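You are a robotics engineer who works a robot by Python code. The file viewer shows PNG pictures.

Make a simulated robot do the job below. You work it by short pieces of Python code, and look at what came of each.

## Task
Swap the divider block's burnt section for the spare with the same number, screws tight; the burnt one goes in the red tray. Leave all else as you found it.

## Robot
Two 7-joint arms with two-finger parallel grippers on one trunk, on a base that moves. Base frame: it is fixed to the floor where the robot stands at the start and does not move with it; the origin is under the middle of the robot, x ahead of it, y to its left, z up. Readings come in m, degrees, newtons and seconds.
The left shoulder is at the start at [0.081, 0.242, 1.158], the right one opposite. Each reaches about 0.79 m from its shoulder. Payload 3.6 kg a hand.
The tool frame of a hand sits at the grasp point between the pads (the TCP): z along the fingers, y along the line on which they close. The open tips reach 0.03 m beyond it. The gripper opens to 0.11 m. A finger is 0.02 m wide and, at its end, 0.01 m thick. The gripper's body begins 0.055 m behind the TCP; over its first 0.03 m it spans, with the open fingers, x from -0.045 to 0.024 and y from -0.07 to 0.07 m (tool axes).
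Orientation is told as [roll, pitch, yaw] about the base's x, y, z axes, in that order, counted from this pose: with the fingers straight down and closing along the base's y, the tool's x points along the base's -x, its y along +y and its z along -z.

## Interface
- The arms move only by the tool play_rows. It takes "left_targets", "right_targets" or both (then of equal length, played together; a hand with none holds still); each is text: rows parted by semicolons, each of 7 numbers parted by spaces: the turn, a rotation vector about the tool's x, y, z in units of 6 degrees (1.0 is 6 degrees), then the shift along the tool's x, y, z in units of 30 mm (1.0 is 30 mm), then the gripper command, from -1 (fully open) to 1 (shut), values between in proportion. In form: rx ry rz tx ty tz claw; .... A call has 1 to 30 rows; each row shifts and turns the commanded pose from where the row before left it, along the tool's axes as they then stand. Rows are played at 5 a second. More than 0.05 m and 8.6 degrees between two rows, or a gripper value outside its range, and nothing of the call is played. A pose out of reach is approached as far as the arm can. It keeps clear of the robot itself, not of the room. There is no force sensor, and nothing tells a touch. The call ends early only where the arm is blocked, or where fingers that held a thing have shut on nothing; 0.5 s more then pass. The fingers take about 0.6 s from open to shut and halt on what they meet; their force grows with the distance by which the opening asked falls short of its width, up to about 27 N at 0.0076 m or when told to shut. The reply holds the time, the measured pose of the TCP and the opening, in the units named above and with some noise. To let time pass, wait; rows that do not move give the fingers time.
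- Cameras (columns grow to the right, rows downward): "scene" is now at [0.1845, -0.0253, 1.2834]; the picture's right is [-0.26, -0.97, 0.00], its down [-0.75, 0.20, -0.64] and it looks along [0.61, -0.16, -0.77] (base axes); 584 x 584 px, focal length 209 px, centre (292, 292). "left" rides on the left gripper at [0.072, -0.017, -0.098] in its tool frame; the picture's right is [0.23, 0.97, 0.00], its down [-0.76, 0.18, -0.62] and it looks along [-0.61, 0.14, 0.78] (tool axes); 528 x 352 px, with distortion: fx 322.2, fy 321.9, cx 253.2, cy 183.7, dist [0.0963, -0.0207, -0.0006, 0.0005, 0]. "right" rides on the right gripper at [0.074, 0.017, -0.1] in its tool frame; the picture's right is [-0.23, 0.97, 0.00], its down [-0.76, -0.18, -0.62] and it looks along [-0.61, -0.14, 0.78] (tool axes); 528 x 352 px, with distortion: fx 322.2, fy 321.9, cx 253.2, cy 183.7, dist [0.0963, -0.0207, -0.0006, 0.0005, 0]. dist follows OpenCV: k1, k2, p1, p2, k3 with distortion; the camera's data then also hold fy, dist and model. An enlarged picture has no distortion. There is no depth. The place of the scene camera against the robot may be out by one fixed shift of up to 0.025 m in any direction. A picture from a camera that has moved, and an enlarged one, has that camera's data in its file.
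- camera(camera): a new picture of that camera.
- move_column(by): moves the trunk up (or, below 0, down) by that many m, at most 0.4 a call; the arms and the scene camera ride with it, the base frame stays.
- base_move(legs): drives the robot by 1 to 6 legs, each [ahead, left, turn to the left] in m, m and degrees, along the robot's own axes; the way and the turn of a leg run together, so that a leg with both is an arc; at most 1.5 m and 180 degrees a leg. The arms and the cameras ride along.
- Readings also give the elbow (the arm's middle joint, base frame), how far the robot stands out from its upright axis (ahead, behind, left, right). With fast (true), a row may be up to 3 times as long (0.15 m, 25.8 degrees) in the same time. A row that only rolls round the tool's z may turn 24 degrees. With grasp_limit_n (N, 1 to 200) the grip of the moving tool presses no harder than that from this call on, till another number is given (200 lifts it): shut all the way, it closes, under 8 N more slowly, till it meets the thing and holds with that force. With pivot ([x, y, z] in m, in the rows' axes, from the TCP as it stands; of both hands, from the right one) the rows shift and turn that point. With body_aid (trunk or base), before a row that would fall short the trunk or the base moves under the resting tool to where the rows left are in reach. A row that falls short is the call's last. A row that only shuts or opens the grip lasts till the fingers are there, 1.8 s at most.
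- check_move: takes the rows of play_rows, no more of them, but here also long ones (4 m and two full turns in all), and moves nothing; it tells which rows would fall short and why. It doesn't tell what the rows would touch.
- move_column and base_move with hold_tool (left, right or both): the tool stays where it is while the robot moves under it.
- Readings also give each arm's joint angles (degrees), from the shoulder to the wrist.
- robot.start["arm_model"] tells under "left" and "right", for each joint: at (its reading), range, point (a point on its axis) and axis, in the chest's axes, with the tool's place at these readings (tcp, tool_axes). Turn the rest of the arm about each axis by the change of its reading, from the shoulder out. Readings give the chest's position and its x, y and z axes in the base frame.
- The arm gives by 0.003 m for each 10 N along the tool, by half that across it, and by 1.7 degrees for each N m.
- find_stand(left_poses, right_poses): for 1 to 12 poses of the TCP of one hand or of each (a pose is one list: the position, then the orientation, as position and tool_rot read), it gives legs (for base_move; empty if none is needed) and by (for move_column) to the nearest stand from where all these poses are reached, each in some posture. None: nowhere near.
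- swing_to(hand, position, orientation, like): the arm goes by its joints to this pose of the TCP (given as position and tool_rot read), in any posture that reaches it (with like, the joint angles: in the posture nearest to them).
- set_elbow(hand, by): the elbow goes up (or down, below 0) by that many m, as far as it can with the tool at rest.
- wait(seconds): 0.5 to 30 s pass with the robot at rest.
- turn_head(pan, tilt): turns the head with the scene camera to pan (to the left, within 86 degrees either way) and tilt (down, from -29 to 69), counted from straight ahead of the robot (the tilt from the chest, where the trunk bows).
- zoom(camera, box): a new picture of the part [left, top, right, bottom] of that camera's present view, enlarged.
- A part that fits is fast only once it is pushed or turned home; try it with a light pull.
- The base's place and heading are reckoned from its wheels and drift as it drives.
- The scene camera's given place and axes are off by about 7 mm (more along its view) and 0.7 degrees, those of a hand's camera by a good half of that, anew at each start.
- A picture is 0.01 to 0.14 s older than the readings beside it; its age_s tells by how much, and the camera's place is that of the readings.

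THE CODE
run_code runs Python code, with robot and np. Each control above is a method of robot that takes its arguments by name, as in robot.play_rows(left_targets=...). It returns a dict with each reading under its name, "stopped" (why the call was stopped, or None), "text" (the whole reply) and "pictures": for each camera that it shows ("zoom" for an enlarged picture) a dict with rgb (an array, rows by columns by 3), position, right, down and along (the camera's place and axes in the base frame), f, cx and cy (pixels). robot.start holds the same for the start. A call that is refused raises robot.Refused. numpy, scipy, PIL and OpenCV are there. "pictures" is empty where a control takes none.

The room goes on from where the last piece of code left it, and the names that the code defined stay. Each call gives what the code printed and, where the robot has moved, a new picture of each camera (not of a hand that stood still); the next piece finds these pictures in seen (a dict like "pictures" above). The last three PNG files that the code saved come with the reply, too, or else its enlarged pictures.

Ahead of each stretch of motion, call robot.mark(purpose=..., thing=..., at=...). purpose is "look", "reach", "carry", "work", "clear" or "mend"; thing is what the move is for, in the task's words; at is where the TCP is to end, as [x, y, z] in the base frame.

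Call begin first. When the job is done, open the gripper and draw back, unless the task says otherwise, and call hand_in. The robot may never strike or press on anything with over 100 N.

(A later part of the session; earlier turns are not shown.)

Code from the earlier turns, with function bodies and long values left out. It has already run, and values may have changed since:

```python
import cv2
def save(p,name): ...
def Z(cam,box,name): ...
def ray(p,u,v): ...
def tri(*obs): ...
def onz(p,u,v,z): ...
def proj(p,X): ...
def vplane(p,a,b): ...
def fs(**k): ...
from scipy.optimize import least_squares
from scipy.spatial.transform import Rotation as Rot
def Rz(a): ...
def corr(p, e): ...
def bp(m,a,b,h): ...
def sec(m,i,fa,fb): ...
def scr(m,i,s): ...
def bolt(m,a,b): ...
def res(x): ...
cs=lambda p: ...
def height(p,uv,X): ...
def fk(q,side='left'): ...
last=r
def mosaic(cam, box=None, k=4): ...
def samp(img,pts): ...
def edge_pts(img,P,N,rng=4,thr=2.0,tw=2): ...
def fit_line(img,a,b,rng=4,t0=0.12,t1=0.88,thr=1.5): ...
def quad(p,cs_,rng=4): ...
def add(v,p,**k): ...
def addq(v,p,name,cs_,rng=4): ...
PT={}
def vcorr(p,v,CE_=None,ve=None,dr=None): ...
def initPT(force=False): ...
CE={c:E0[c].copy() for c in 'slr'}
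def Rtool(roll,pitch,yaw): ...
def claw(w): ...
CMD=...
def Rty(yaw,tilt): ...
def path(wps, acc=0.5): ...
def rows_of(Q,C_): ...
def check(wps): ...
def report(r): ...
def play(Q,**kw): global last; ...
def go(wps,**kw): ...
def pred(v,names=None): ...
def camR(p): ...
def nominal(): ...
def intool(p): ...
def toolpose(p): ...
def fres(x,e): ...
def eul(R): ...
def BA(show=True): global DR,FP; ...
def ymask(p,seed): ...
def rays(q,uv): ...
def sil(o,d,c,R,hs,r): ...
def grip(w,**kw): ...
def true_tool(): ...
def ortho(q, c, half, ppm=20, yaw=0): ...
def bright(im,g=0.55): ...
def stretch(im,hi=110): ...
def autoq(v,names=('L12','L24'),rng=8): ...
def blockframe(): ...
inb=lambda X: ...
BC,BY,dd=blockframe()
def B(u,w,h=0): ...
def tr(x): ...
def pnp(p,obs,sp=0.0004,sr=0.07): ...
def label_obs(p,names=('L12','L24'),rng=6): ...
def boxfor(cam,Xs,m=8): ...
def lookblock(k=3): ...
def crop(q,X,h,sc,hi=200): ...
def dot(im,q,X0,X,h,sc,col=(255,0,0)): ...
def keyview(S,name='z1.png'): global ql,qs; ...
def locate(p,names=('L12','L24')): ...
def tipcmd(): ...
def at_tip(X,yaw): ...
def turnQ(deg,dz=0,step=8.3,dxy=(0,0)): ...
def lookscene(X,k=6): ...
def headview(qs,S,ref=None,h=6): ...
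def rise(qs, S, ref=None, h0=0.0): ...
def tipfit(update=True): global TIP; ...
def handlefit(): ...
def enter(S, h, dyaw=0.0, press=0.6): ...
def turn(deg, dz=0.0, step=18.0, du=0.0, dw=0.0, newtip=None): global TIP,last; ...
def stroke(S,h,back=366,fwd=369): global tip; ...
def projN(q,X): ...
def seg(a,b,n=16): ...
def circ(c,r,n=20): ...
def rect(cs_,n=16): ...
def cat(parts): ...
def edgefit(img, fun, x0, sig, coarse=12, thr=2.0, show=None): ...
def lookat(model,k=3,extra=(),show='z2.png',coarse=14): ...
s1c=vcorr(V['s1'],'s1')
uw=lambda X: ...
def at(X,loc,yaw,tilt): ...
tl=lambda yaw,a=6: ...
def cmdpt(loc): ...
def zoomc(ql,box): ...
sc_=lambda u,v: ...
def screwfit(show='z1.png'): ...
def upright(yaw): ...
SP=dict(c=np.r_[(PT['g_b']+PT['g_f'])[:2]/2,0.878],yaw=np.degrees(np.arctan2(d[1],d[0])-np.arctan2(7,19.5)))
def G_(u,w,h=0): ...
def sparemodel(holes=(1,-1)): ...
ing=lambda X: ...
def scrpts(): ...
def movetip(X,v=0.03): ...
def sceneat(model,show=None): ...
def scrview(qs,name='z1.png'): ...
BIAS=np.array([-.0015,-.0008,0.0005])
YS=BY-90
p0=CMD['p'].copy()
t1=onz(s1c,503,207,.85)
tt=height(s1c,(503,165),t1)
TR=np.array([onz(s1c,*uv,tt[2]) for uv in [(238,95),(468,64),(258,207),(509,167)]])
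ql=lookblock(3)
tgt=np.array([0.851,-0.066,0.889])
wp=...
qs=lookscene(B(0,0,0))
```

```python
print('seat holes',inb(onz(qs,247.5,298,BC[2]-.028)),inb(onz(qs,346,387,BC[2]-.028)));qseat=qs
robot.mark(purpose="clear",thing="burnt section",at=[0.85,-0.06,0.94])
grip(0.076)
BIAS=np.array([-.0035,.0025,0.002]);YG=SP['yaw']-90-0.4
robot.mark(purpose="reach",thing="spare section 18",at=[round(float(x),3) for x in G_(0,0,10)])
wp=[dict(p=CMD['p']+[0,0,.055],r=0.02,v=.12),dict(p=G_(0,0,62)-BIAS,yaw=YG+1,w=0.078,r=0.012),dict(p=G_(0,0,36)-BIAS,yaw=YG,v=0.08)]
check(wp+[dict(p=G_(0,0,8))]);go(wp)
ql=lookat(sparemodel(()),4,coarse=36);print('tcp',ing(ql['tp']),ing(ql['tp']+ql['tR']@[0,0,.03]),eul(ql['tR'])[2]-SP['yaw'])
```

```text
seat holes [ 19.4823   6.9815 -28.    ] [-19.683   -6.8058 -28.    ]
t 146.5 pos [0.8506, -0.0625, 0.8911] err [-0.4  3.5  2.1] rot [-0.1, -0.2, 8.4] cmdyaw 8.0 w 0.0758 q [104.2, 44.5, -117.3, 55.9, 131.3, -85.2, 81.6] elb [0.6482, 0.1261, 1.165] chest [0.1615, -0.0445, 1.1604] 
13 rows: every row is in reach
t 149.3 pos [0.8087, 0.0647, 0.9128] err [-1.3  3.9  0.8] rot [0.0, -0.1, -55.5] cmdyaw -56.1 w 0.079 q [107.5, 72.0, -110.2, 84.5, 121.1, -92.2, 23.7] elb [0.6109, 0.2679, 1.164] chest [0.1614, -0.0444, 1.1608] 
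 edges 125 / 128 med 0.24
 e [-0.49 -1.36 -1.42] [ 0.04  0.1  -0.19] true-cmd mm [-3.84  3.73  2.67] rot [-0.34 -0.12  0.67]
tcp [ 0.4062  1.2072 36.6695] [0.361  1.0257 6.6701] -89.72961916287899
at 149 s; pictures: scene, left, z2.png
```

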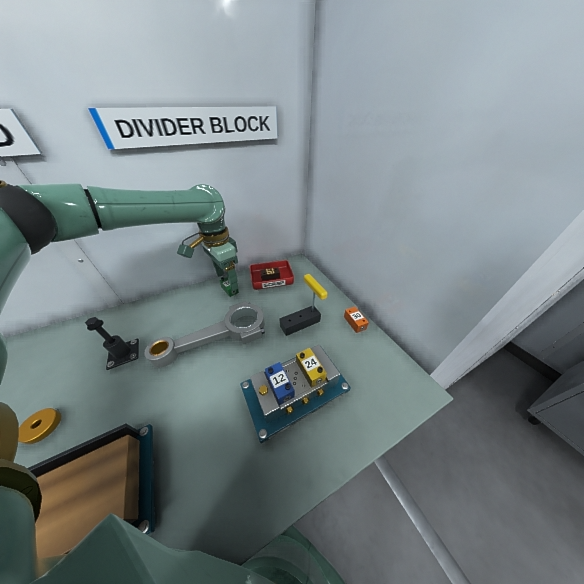

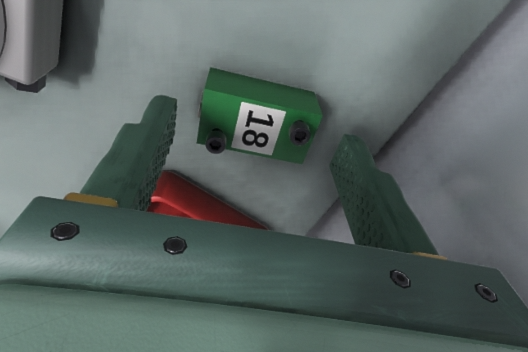

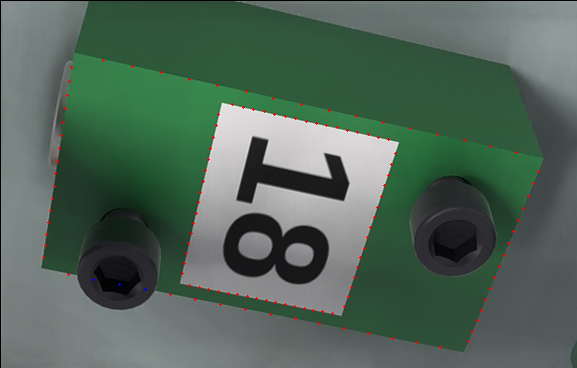

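```python
go([dict(p=CMD['p']+G_(0,0,28)-ql['tp'],yaw=YG-0.27,v=0.06,r=.003),dict(p=CMD['p']+G_(0,0,10)-ql['tp'],w=0.07,v=0.06)])
grip(0.0)
assert 0.055<last['left_grip_width']<0.064
ql=lookat(sparemodel(()),3,coarse=36);print('tcp',ing(ql['tp']))
SEC=dict(t=ql['tR'].T@(SP['c']-ql['tp']),R=ql['tR'].T@Rz(SP['yaw']))
mm=lambda *a:np.array(a,float)/1000
SECM=cat(rect([mm(29,15,0),mm(29,-15,0),mm(-29,-15,0),mm(-29,15,0)])+rect([mm(11.05,13.05,0),mm(11.05,-13.05,0),mm(-11.05,-13.05,0),mm(-11.05,13.05,0)])+[seg(mm(29,15,-28),mm(-29,15,-28))])
def secfit(show='z1.png'):
    z=robot.zoom(camera='left',box=[170,76,360,203])['pictures']['zoom'];q=corr(intool(z),CE['l']);X,T=SECM
    def pose(x): return SEC['t']+x[:3],Rot.from_rotvec(x[3:]).as_matrix()@SEC['R']
    def fun(x):
        t,R=pose(x);return projN(q,t+X@R.T),projN(q,t+(X+T*1e-4)@R.T)
    x=edgefit(z['rgb'],fun,np.zeros(6),np.r_[[.001]*3,[np.radians(.5)]*3],6,show=show);SEC['t'],SEC['R']=pose(x);print(' sec in tool',SEC['t']*1000,'moved',x[:3]*1000,np.degrees(x[3:]))
secfit()
robot.mark(purpose="carry",thing="spare section 18 into the divider block",at=[round(float(x),3) for x in B(0,0,10)])
BIAS=np.array([-.0018,.0009,0.0008]);p0=CMD['p'].copy()
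wp=[dict(p=p0+[0,0,.012],v=0.04,r=.002),dict(p=p0+[-.004,-.002,.095],r=0.04),dict(p=B(0,0,70)-BIAS,yaw=YS-0.4,r=0.018),dict(p=B(0,0,43)-BIAS,v=0.06)]
check(wp);go(wp)
def secrect(i): return rect([B(29,32.1*i+15),B(29,32.1*i-15),B(-29,32.1*i-15),B(-29,32.1*i+15)])
BLK=cat(secrect(1)+secrect(-1)+rect([PT['L12_'+s] for s in('bl','br','fr','fl')])+rect([PT['L24_'+s] for s in('bl','br','fr','fl')]))
def secpose():
    c=ql['tp']+ql['tR']@SEC['t'];R=ql['tR']@SEC['R'];print('section top',inb(c),'bottom',inb(c+R@[0,0,-.028]),'rot',np.round(np.degrees(Rot.from_matrix(Rz(-BY)@R).as_rotvec()),2));return c,R
def secview():
    c,R=secpose();qs=lookscene(B(0,0,10));im=crop(qs,c,170,3,220)
    for X in SECM[0]: dot(im,qs,c,c+R@X,170,3)
    save(im,'z3.png');return c,R
secfit();ql=lookblock(3);secpose();ql=lookat(BLK,3);c,R=secview()
```

```text
t 150.2 pos [0.8088, 0.0626, 0.8871] err [-1.5  3.   1.8] rot [0.0, -0.1, -56.2] cmdyaw -56.4 w 0.0695 q [103.7, 70.7, -110.2, 83.0, 119.0, -87.4, 21.2] elb [0.6153, 0.2621, 1.1597] chest [0.1615, -0.0443, 1.1608] 
t 151.2 pos [0.8088, 0.063, 0.8872] err [-1.5  3.4  1.9] rot [0.0, -0.1, -56.2] cmdyaw -56.4 w 0.058 q [103.7, 70.8, -110.2, 83.0, 118.9, -87.4, 21.2] elb [0.6153, 0.2621, 1.1597] chest [0.1614, -0.0443, 1.1608] 
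 edges 125 / 128 med 0.23
 e [ 0.17  0.24 -1.55] [-0.02  0.07 -0.13] true-cmd mm [-3.75  3.51  3.05] rot [-0.19 -0.17  0.42]
tcp [-0.0445 -0.2316 10.3822]
 edges 140 / 144 med 0.22
 sec in tool [ 0.3831 -0.0672 10.3479] moved [ 0.1055 -0.1045 -0.0332] [0.0891 0.2171 0.1374]
15 rows: every row is in reach
t 154.6 pos [0.4925, -0.1041, 0.964] err [-0.5  0.2  1.7] rot [0.0, 0.0, -68.0] cmdyaw -68.4 w 0.058 q [117.5, 45.9, -109.9, 135.3, 120.6, -91.2, 86.2] elb [0.6392, 0.1364, 1.2193] chest [0.1615, -0.0448, 1.1604] 
 edges 139 / 144 med 0.23
 sec in tool [ 0.3271 -0.0586 10.3529] moved [-0.0559  0.0086  0.005 ] [-0.0008  0.0541  0.0112]
 located l 62 med 0.14 [ 0.11 -0.41  0.78] [-0.01 -0.06  0.05]
 true-cmd mm [-1.19 -0.86  1.33] rot [-0.01 -0.07  0.4 ] yaw-block -90.0
section top [-0.1437 -1.536  33.1773] bottom [-0.176  -1.2981  5.1783] rot [0.49 0.07 0.1 ]
 edges 174 / 256 med 0.25
 e [ 0.43 -1.04  1.05] [-0.21 -0.17  0.03] true-cmd mm [-1.12 -0.81  0.98] rot [-0.23 -0.1   0.34]
section top [-0.0669 -1.5605 32.822 ] bottom [-0.1227 -1.4257  4.8224] rot [0.28 0.11 0.05]
 located s 48 med 0.09 [-0.19  0.03  0.41] [-0.   -0.01 -0.  ]
at 155 s; pictures: scene, left, z1.png, z2.png, z3.png
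```

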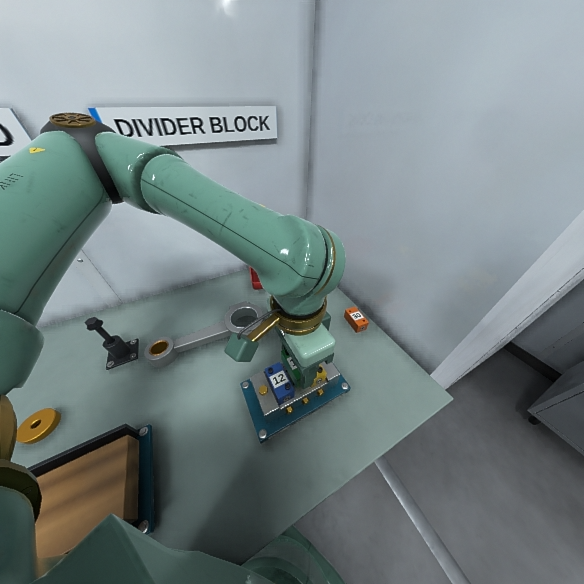

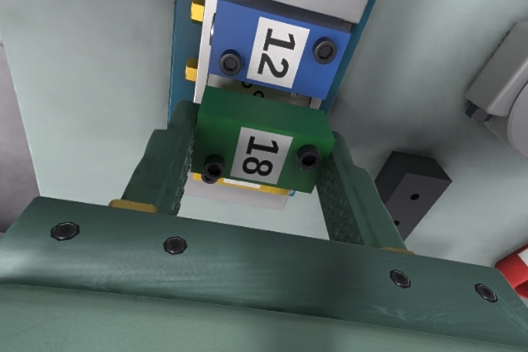

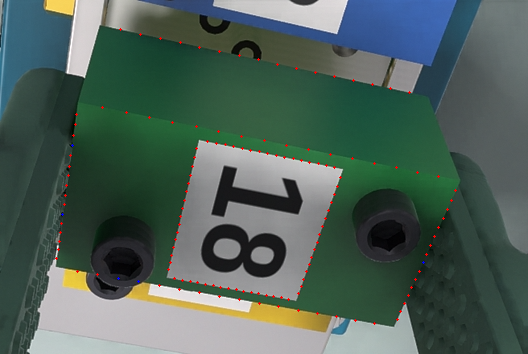

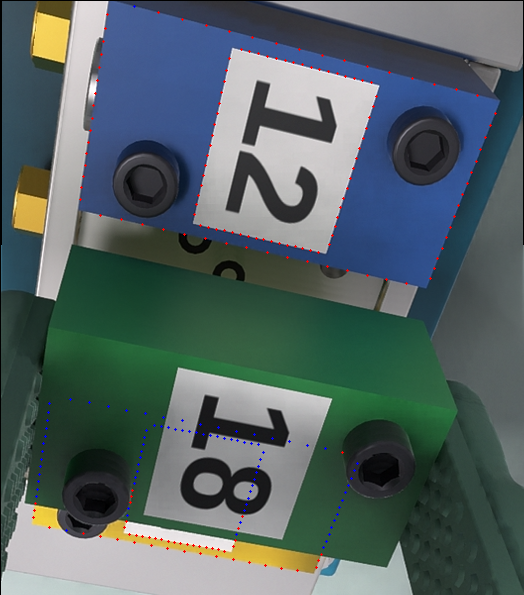

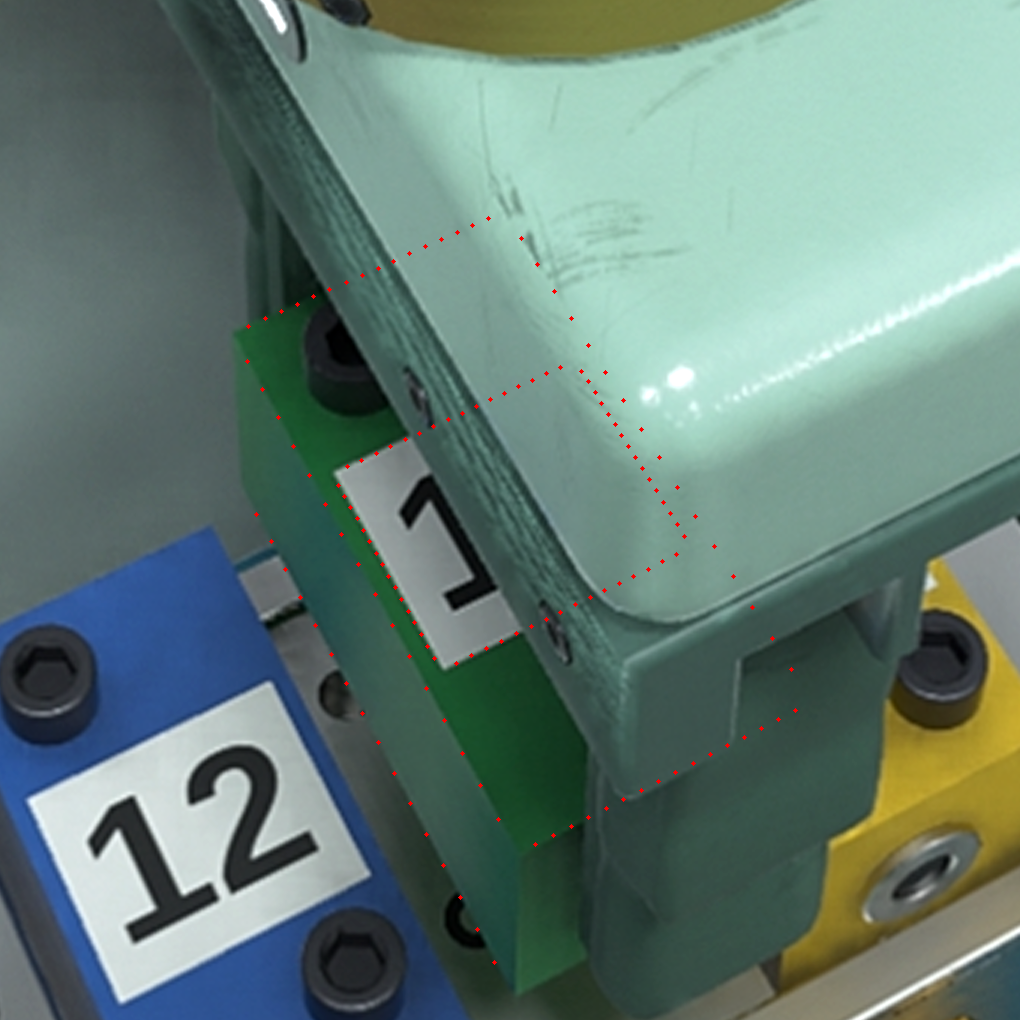

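```python
nt=CMD['tilt']-0.3*Rz(BY)[:2,0];T=cmdpt(SEC['t'])
go([dict(p=at(T+B(0,0,30)-c,SEC['t'],CMD['yaw'],nt),tilt=nt,v=0.02,r=.0005),dict(p=at(T+B(0,0,6)-c,SEC['t'],CMD['yaw'],nt),v=0.04)])
secfit();ql=lookat(BLK,3);c,R=secview()
```

```text
t 155.8 pos [0.4919, -0.1033, 0.9358] err [-0.5 -0.6  0.3] rot [-0.2, -0.4, -67.9] cmdyaw -68.4 w 0.058 q [113.0, 46.0, -111.4, 135.5, 113.9, -89.1, 86.7] elb [0.6429, 0.1307, 1.2028] chest [0.1616, -0.0446, 1.1604] 
 edges 125 / 144 med 0.26
 sec in tool [ 0.2881 -0.054  10.3879] moved [-0.039   0.0046  0.0351] [-0.0448 -0.1969 -0.0169]
 edges 164 / 256 med 0.23
 e [ 0.11 -1.71  0.15] [-0.01 -0.02  0.13] true-cmd mm [-1.98  1.18  0.31] rot [-0.19  0.04  0.37]
section top [-0.0649  2.1401  5.2982] bottom [ -0.1523   2.0751 -22.7016] rot [-0.13  0.18  0.09]
 located s 48 med 0.26 [-0.21  0.34  1.18] [-0.02 -0.01  0.  ]
at 156 s; pictures: scene, left, z1.png, z2.png, z3.png
```

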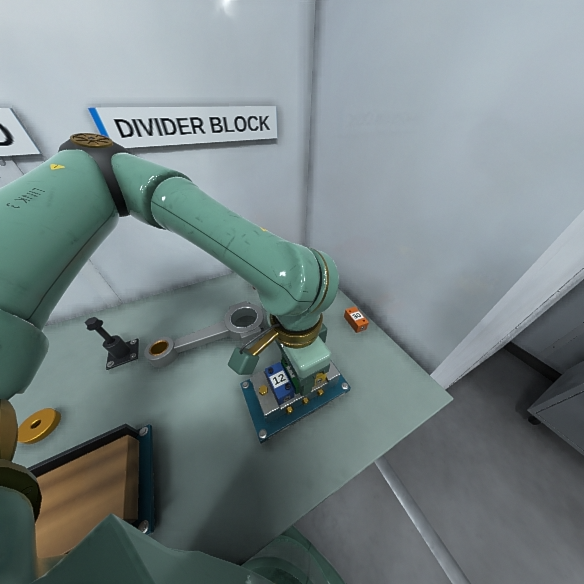

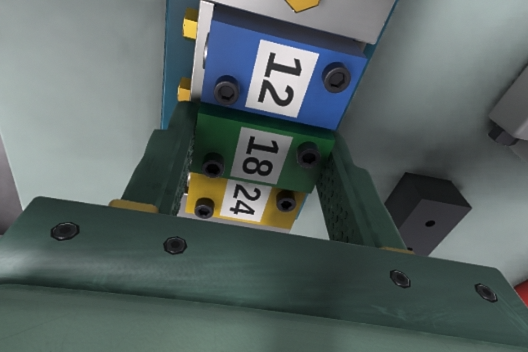

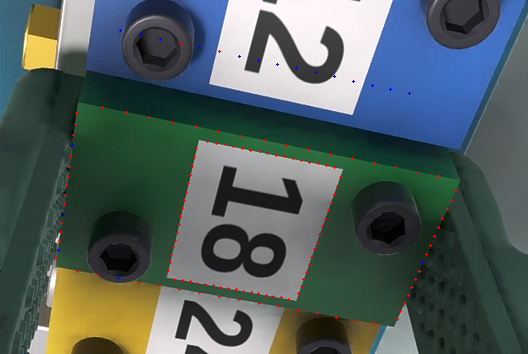

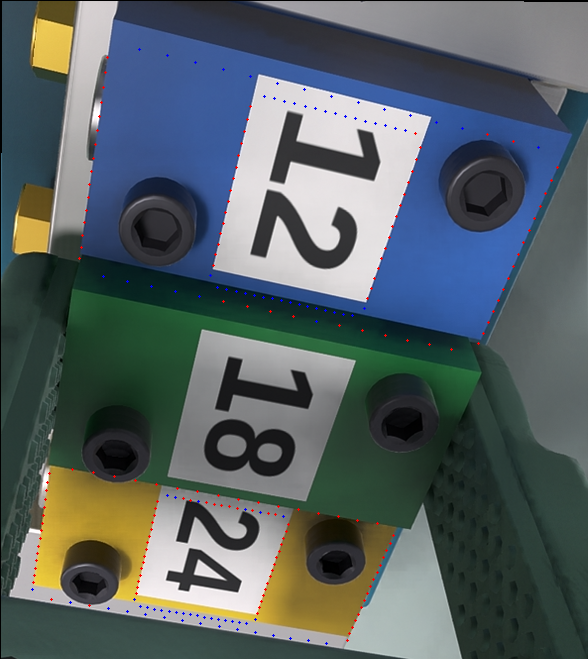

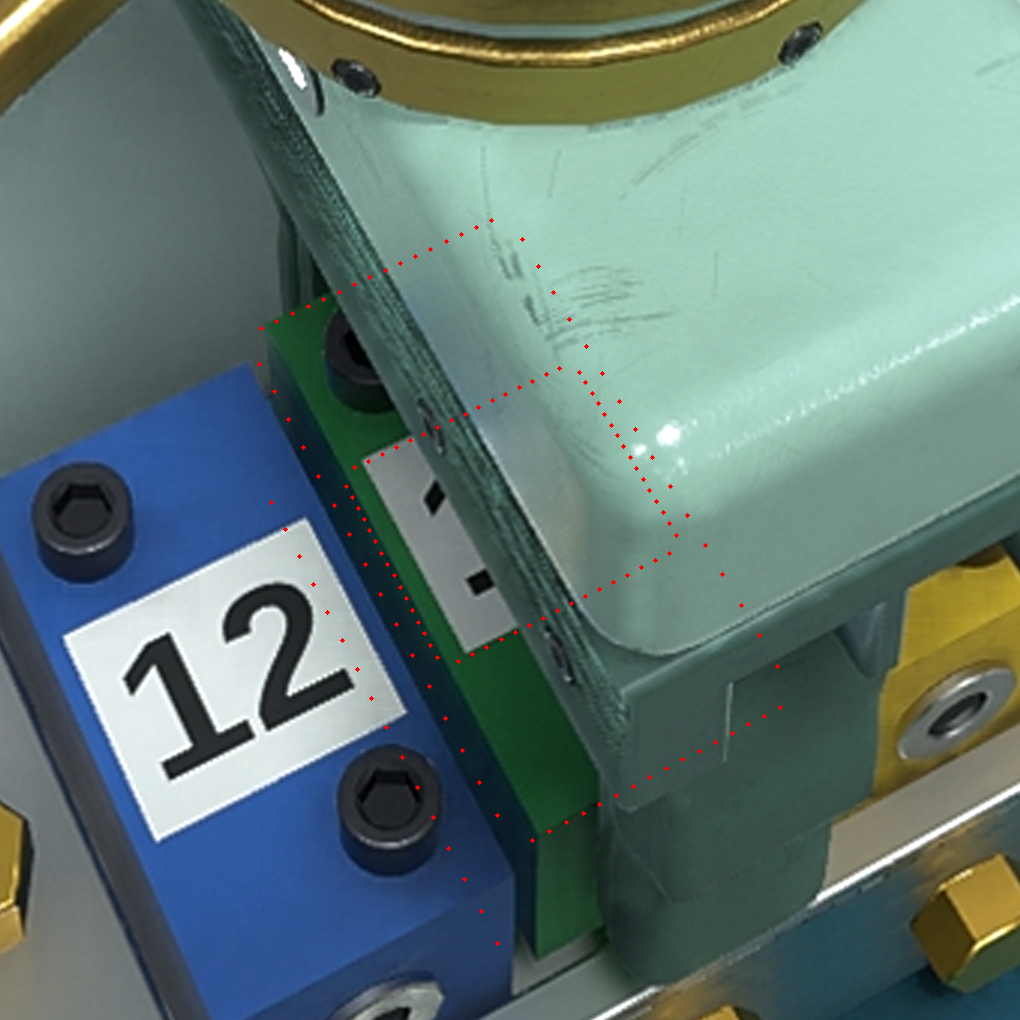

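```python
def locate(p,names=('L12','L24')):
    c=p['cam'];ob=label_obs(p,names,max(8,int(p['f']/55)) if c=='l' else 3)
    if len(ob)<12: print('few label edges',len(ob));return np.zeros(6)
    X=np.array([o[0] for o in ob]);U=np.array([o[1] for o in ob]);N=np.array([o[2] for o in ob])
    def f(e):
        r=((projN(corr(p,CE[c]+e),X)-U)*N).sum(1)/0.7;return np.r_[np.sign(r)*np.sqrt(2*(np.sqrt(1+r*r)-1)),e[:3]/.0008,e[3:]/np.radians(.1)]
    s=least_squares(f,np.zeros(6),x_scale='jac');print(' located',c,len(ob),'med',round(float(np.median(np.abs(s.fun[:-6]))),2),np.round(s.x[:3]*1000,2),np.round(np.degrees(s.x[3:]),2));return s.x
SECM=(SECM[0][:-16],SECM[1][:-16])
secfit();ql=lookblock(3);c,R=secview()
```

```text
edges 124 / 128 med 0.24
 sec in tool [ 0.2661 -0.0506 10.4141] moved [-0.022   0.0034  0.0261] [-0.0054 -0.0271  0.0116]
 located l 84 med 0.14 [-0.26  0.23  1.16] [-0.02 -0.1   0.05]
 true-cmd mm [-1.16 -0.91  0.77] rot [-0.26  0.12  0.38] yaw-block -90.01
section top [-0.1054 -0.1242  5.7308] bottom [ -0.24    -0.2228 -22.2687] rot [-0.2   0.28  0.09]
 located s 48 med 0.3 [-0.22  0.33  1.15] [-0.02 -0.01  0.  ]
at 156 s; pictures: z1.png, z3.png
```

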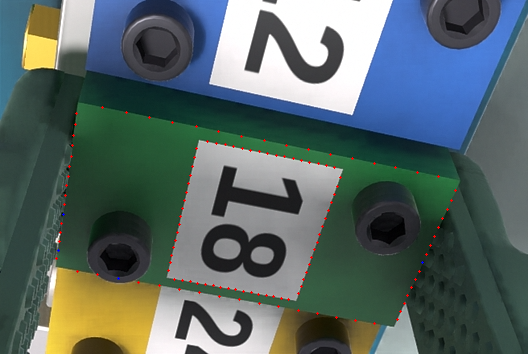

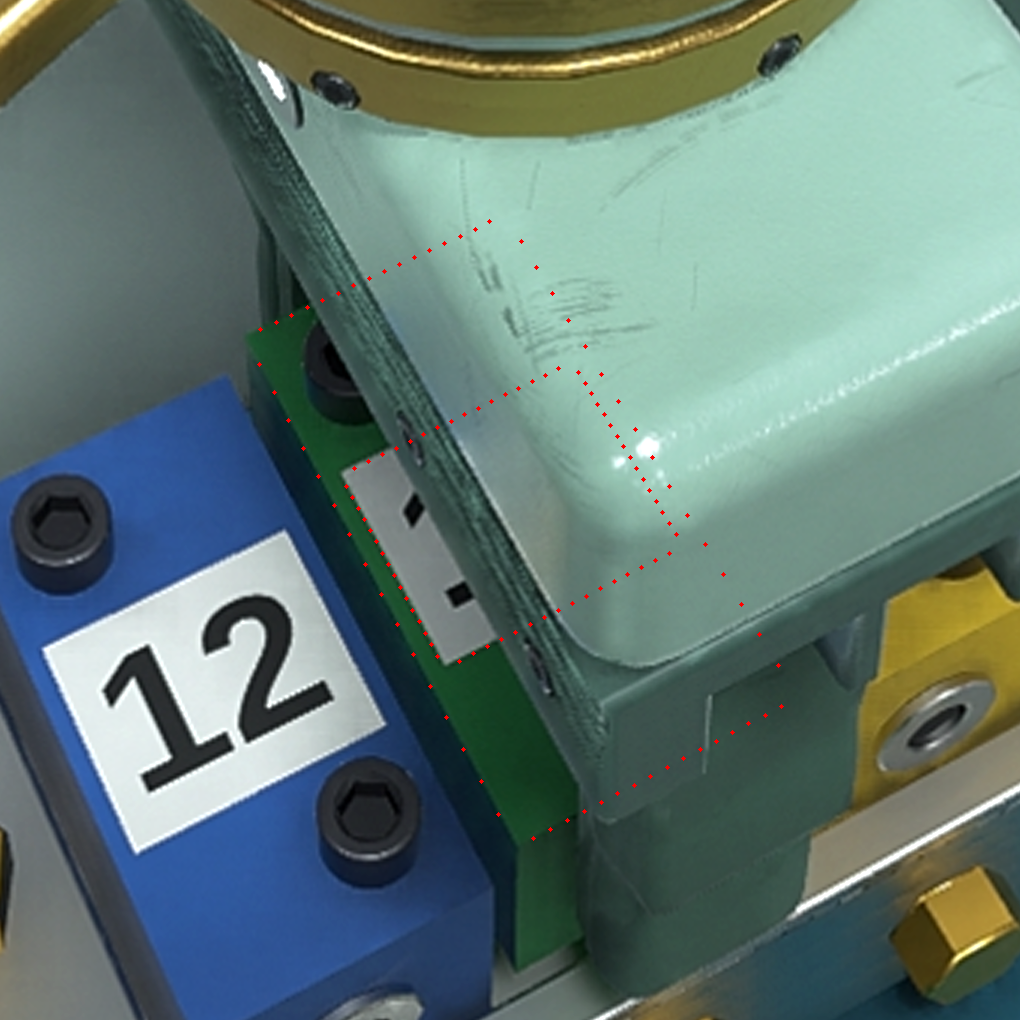

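```python
go([dict(p=CMD['p']+B(0.1,0.1,-0.5)-c,v=0.012)])
secfit();ql=lookblock(4);c,R=secview();save(ql,'z2.png')
```

```text
t 156.7 pos [0.4933, -0.1024, 0.9343] err [0.7 0.  5.1] rot [0.5, -0.2, -68.0] cmdyaw -68.4 w 0.0577 q [112.9, 45.5, -111.8, 135.4, 113.4, -89.5, 87.2] elb [0.6421, 0.1295, 1.201] chest [0.1587, -0.0436, 1.1611] 
 edges 123 / 128 med 0.25
 sec in tool [ 0.2267 -0.0483 10.7156] moved [-0.0394  0.0023  0.3016] [-0.0956 -0.0333 -0.0322]
 located l 96 med 0.16 [-0.29 -1.05  0.37] [-0.04 -0.08 -0.06]
 true-cmd mm [-1.05 -0.68  4.66] rot [ 0.1  -0.48  0.37] yaw-block -90.04
section top [0.4224 0.2511 3.0923] bottom [  0.6695   0.194  -24.9066] rot [-0.12 -0.51  0.11]
 located s 48 med 0.33 [-0.11  0.32  1.28] [-0.01  0.   -0.  ]
at 157 s; pictures: scene, z1.png, z3.png, z2.png
```

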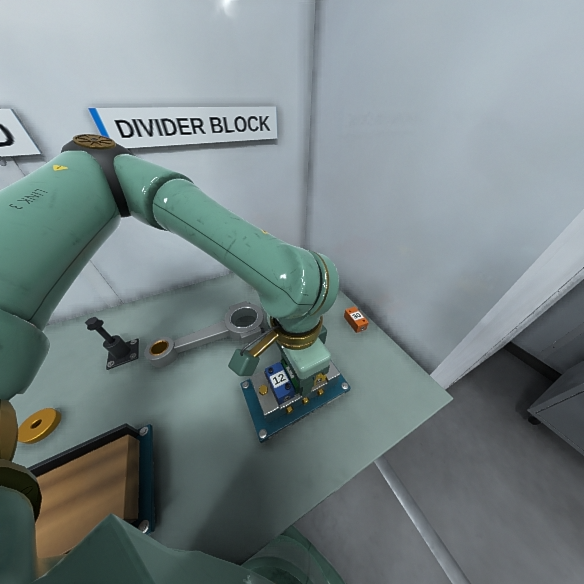

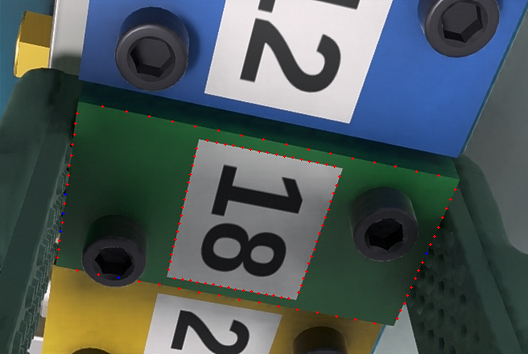

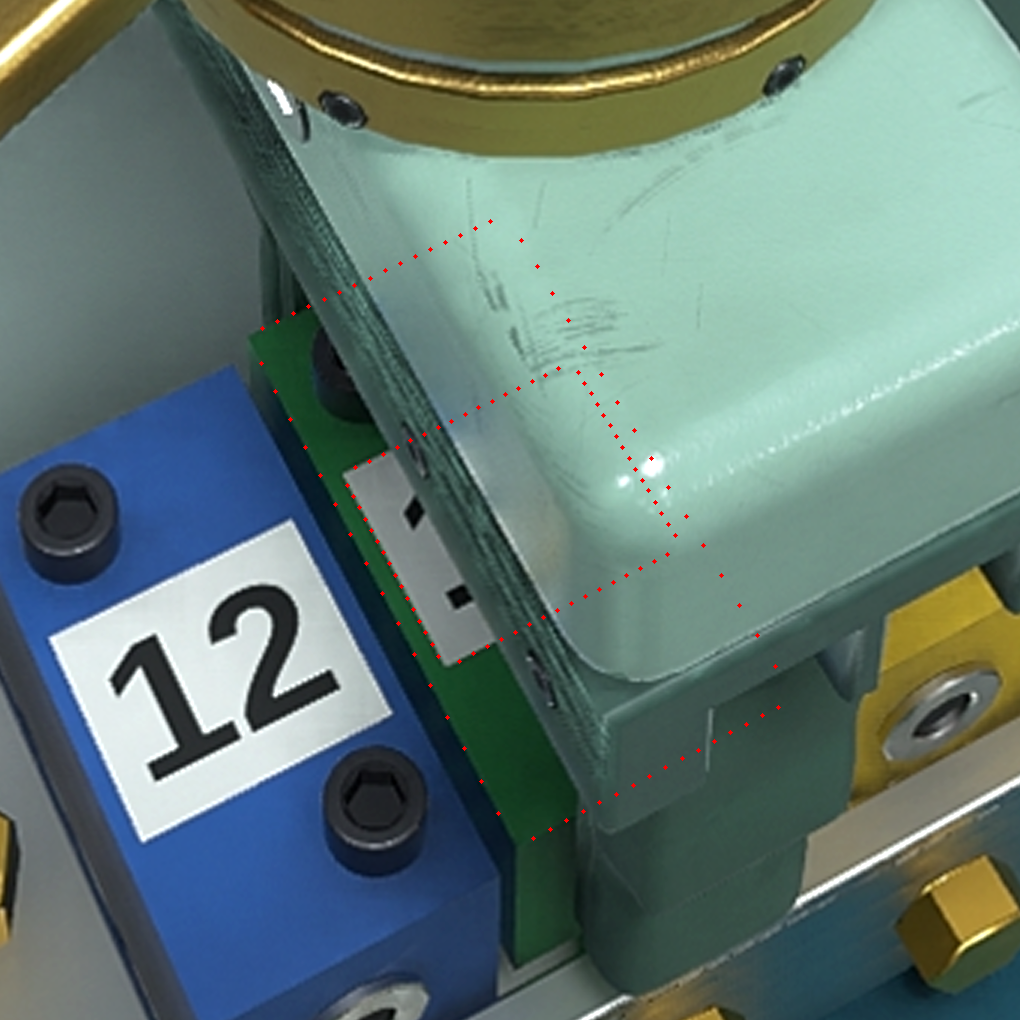

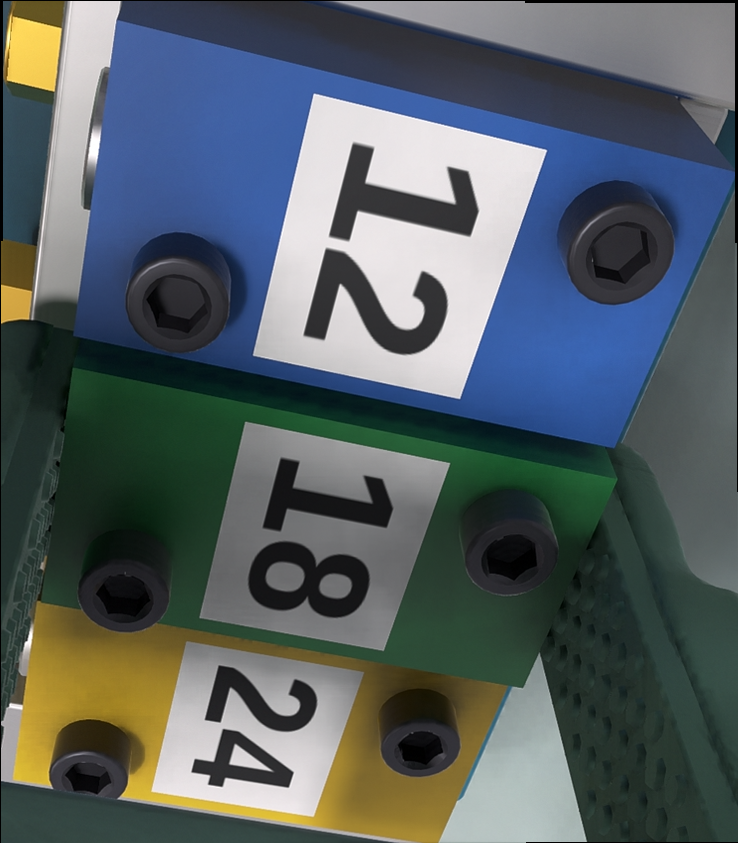

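```python
ims=[]
for h in (-25,):
    im=ortho(qseat,B(0,0,h),(42,22),12,BY).copy()
    for u in (-36,-30,-29,29,30,36): cv2.line(im,(0,int((42-u)*12)),(60,int((42-u)*12)),(255,0,0),1);cv2.line(im,(250,int((42-u)*12)),(280,int((42-u)*12)),(255,0,0),1)
    ims.append(im)
save(np.hstack(ims),'z1.png')
save(crop(qseat,B(29,0,-26),55,8,255),'z2.png')
qs=lookscene(B(-29,0,-20));save(crop(qs,B(-29,8,-22),55,8,200),'z3.png')
```

```text
located s 48 med 0.11 [-0.04  0.01  0.33] [-0.  0. -0.]
at 157 s; pictures: z1.png, z2.png, z3.png
```

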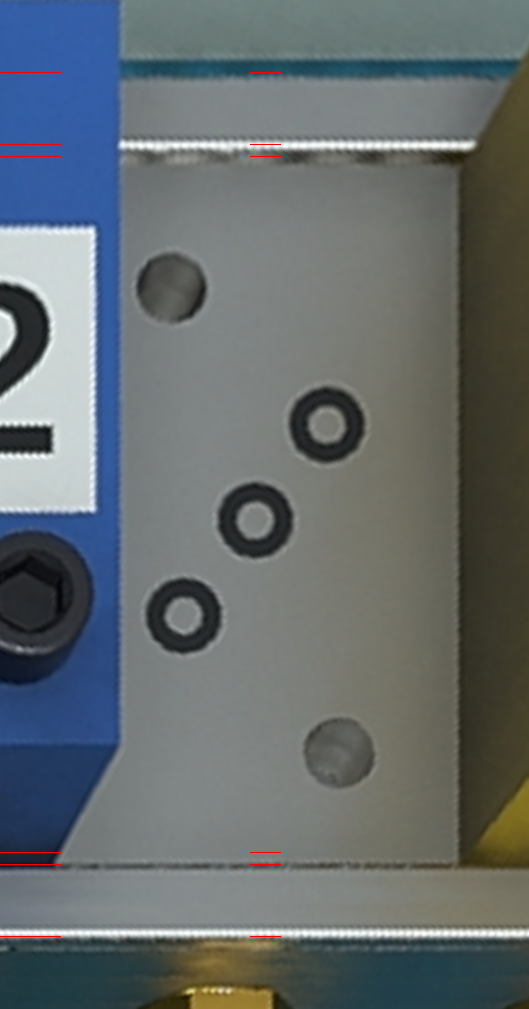

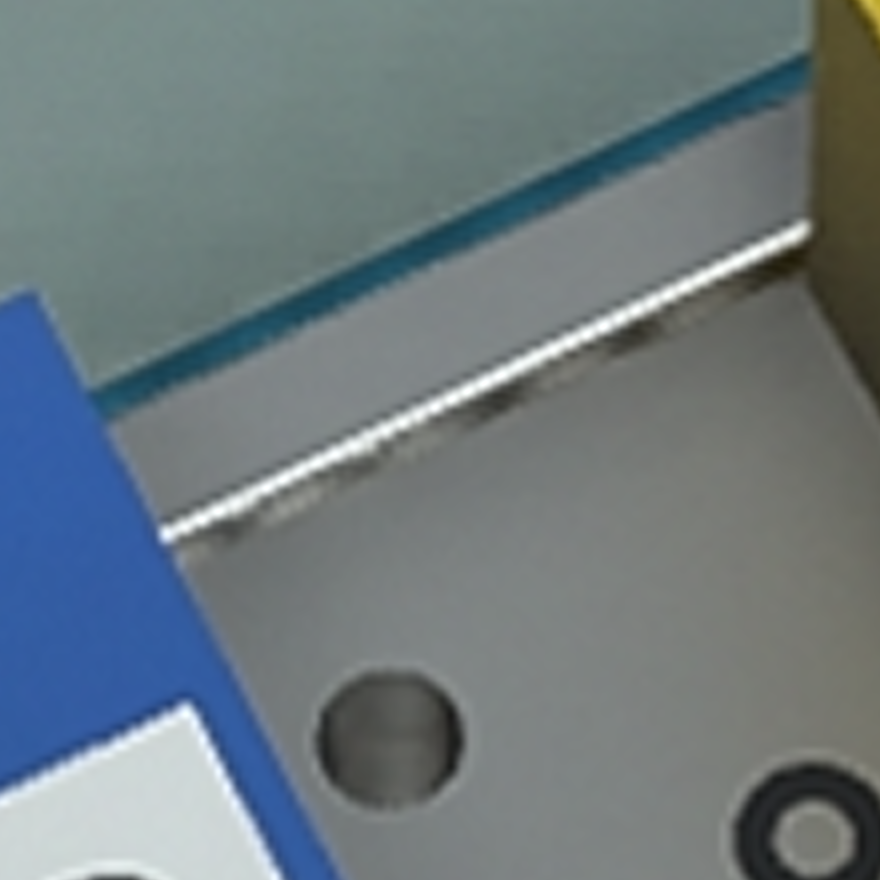

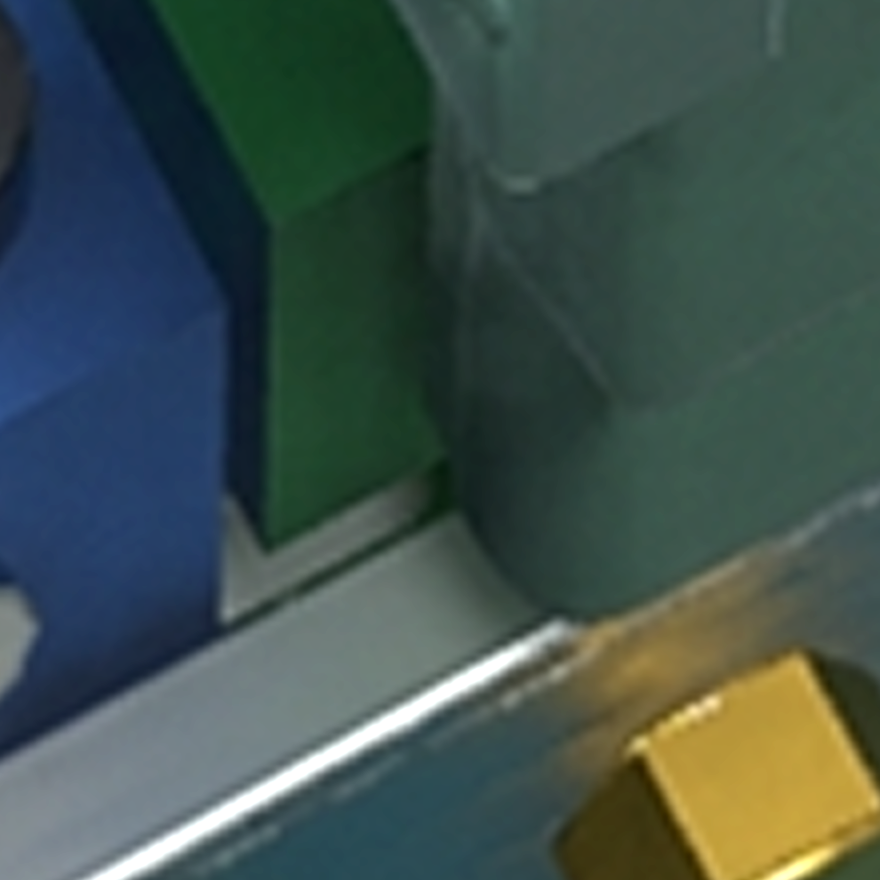

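```python
robot.mark(purpose="mend",thing="spare section 18, caught on the seat's rear lip",at=[round(float(x),3) for x in B(0,0,10)])
go([dict(p=CMD['p']+Rz(BY)@mm(-0.6,0,3.9),v=0.015)])
secfit();ql=lookblock(4);c,R=secpose();qs=lookscene(B(-29,0,-20));save(crop(qs,B(-29,8,-22),55,8,200),'z3.png')
```

```text
t 157.4 pos [0.4929, -0.1024, 0.9346] err [0.9 0.3 1.5] rot [0.1, -0.4, -68.1] cmdyaw -68.4 w 0.058 q [112.9, 45.8, -111.6, 135.6, 113.4, -89.2, 87.0] elb [0.6424, 0.1342, 1.2034] chest [0.1609, -0.0436, 1.1613] 
 edges 124 / 128 med 0.25
 sec in tool [ 0.2439 -0.05   10.6897] moved [ 0.0172 -0.0017 -0.0259] [ 0.069  -0.0146  0.0457]
 located l 96 med 0.13 [0.43 0.04 1.54] [ 0.05 -0.04  0.07]
 true-cmd mm [-0.89 -0.57  0.76] rot [-0.2  -0.08  0.35] yaw-block -90.05
section top [-0.0854  0.2852  3.1137] bottom [ -0.1059   0.1557 -24.886 ] rot [-0.27  0.04  0.04]
 located s 48 med 0.19 [-0.13  0.32  1.  ] [-0.02 -0.    0.  ]
at 157 s; pictures: scene, z1.png, z3.png
```

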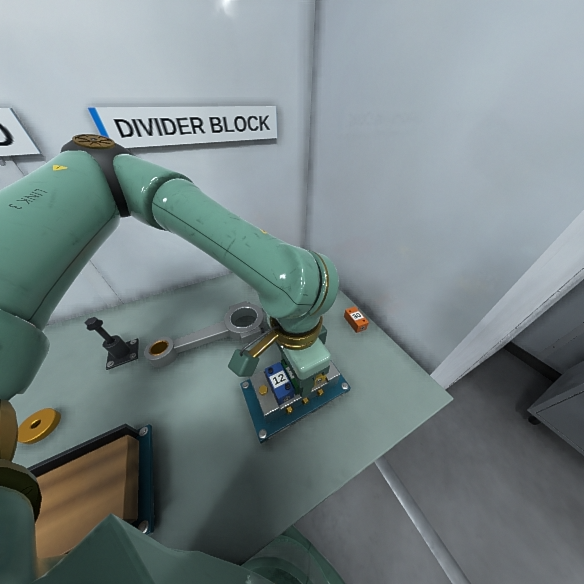

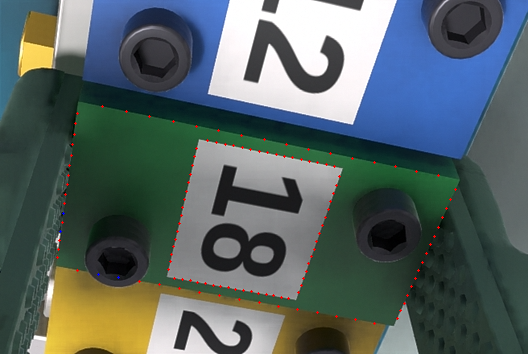

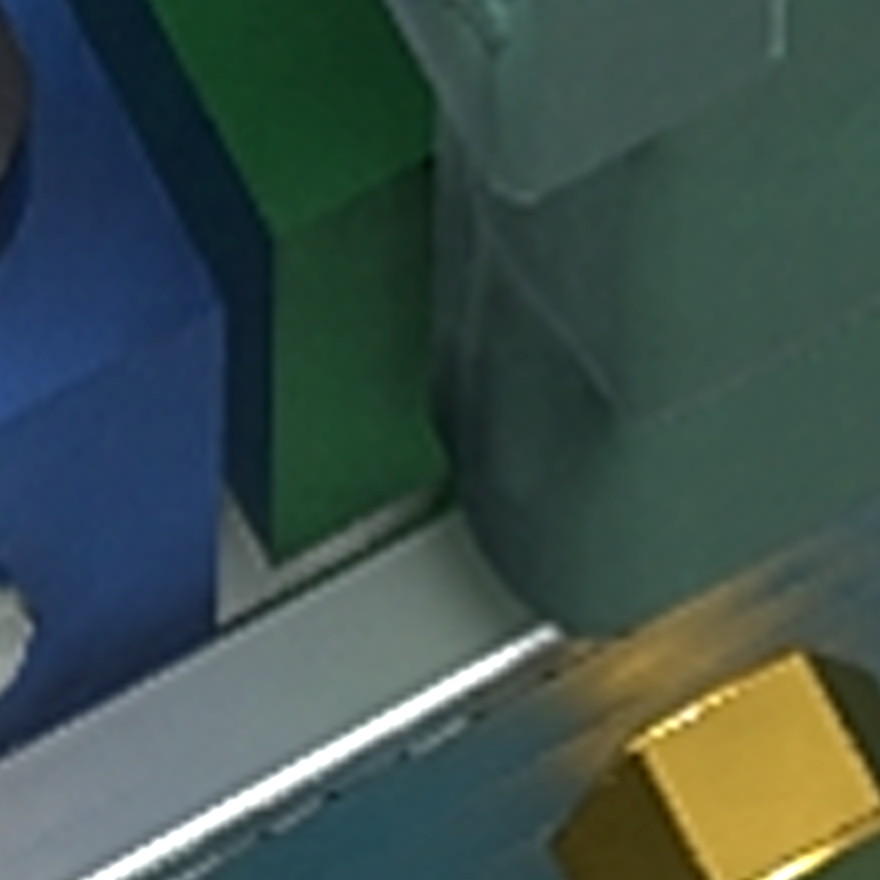

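```python
robot.mark(purpose="carry",thing="spare section 18 into the divider block",at=[round(float(x),3) for x in B(0,0,10)])
go([dict(p=CMD['p']+Rz(BY)@mm(-0.15,-0.15,-3.4),v=0.008)])
secfit();ql=lookblock(4);c,R=secpose();qs=lookscene(B(-29,0,-20));save(crop(qs,B(-29,8,-22),55,8,200),'z3.png');save(ql,'z2.png')
```

```text
t 158.2 pos [0.4914, -0.1021, 0.931] err [-0.5  0.8  1.3] rot [0.1, -0.4, -68.1] cmdyaw -68.4 w 0.058 q [112.5, 45.8, -111.8, 135.6, 112.8, -89.0, 87.1] elb [0.6416, 0.1364, 1.1994] chest [0.1609, -0.0436, 1.1614] 
 edges 123 / 128 med 0.23
 sec in tool [ 0.2213 -0.0484 10.7109] moved [-0.0225  0.0017  0.0212] [-0.0511 -0.0403 -0.0212]
 located l 84 med 0.13 [-0.17 -0.51  0.88] [ 0.05 -0.09  0.06]
 true-cmd mm [-1.02  0.14  2.16] rot [-0.12  0.03  0.39] yaw-block -90.01
section top [-0.0968  0.8334  1.1015] bottom [ -0.1269   0.7386 -26.8983] rot [-0.19  0.06  0.11]
 located s 48 med 0.23 [-0.09  0.33  1.08] [-0.02  0.    0.  ]
at 158 s; pictures: scene, z1.png, z3.png, z2.png
```

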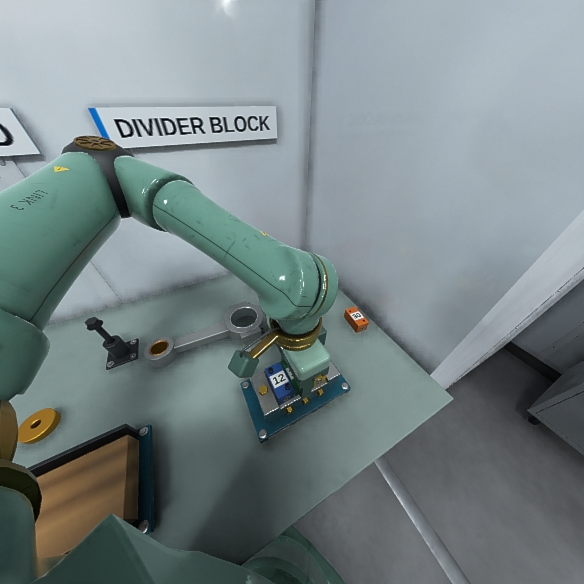

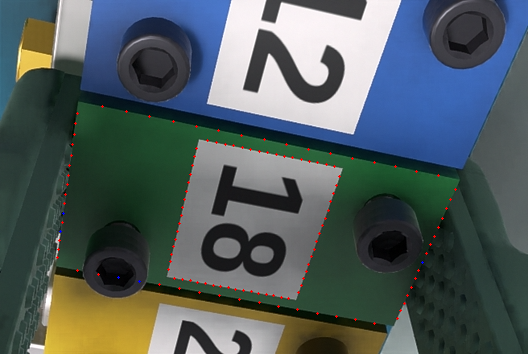

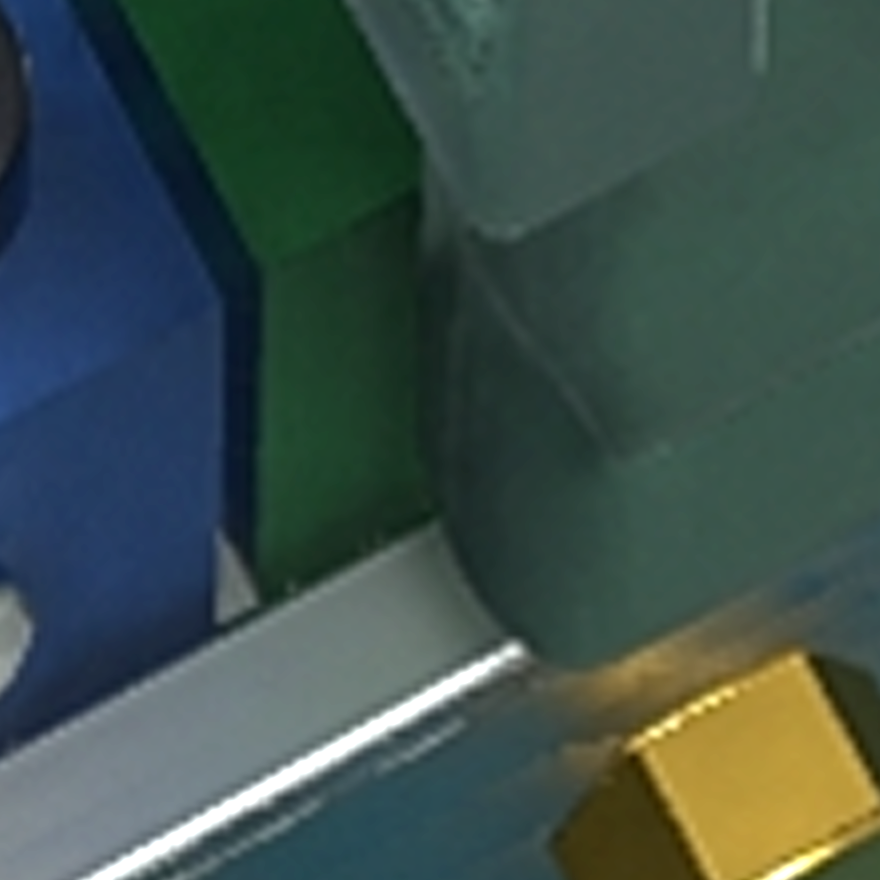

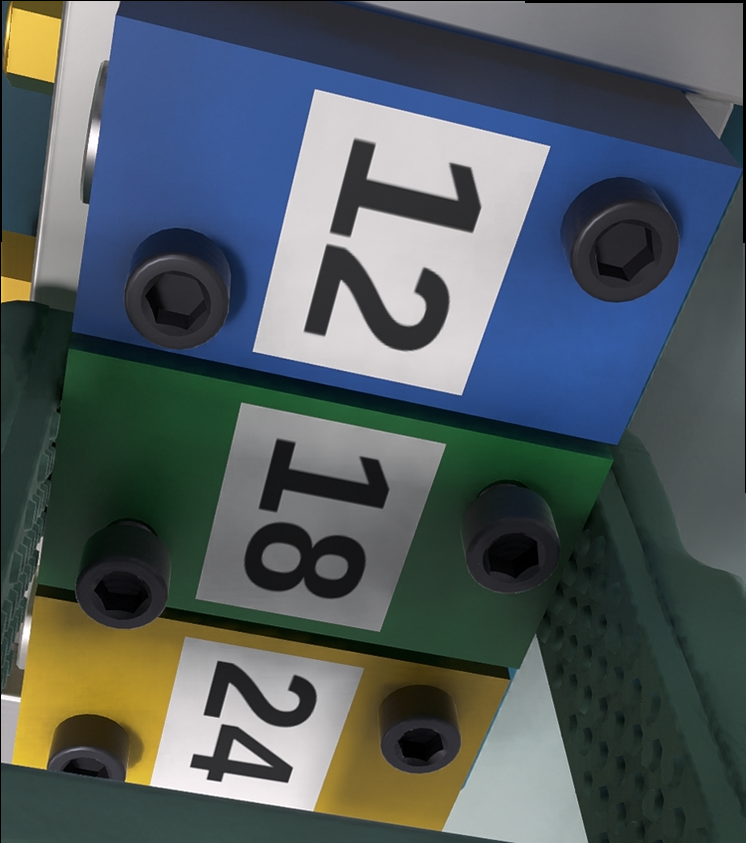

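```python
go([dict(p=CMD['p']+Rz(BY)@mm(0,-0.75,-0.3),v=0.004),dict(p=CMD['p']+Rz(BY)@mm(0,-0.75,-1.6),v=0.006)])
secfit();ql=lookblock(4);c,R=secpose();qs=lookscene(B(-29,0,-20));save(crop(qs,B(-29,8,-22),55,8,200),'z3.png');save(ql,'z2.png')
```

```text
t 158.9 pos [0.4928, -0.1026, 0.9318] err [0.6 1.  3.7] rot [0.1, -0.4, -68.1] cmdyaw -68.4 w 0.058 q [112.3, 45.7, -111.8, 135.4, 112.7, -88.9, 87.0] elb [0.643, 0.1308, 1.197] chest [0.1607, -0.0434, 1.1615] 
 edges 123 / 128 med 0.21
 sec in tool [ 0.2262 -0.0508 10.7157] moved [ 0.0049 -0.0025  0.0047] [-0.0696  0.0386 -0.0567]
 located l 84 med 0.14 [ 1.   -0.01  0.41] [0.08 0.   0.04]
 true-cmd mm [-1.01  0.18  2.97] rot [-0.2  -0.04  0.35] yaw-block -90.05
section top [-0.0736  0.1098  0.3035] bottom [ -0.0522  -0.0116 -27.6962] rot [-0.25 -0.04  0.13]
 located s 48 med 0.23 [-0.13  0.32  1.04] [-0.02  0.    0.  ]
at 159 s; pictures: scene, z1.png, z3.png, z2.png
```

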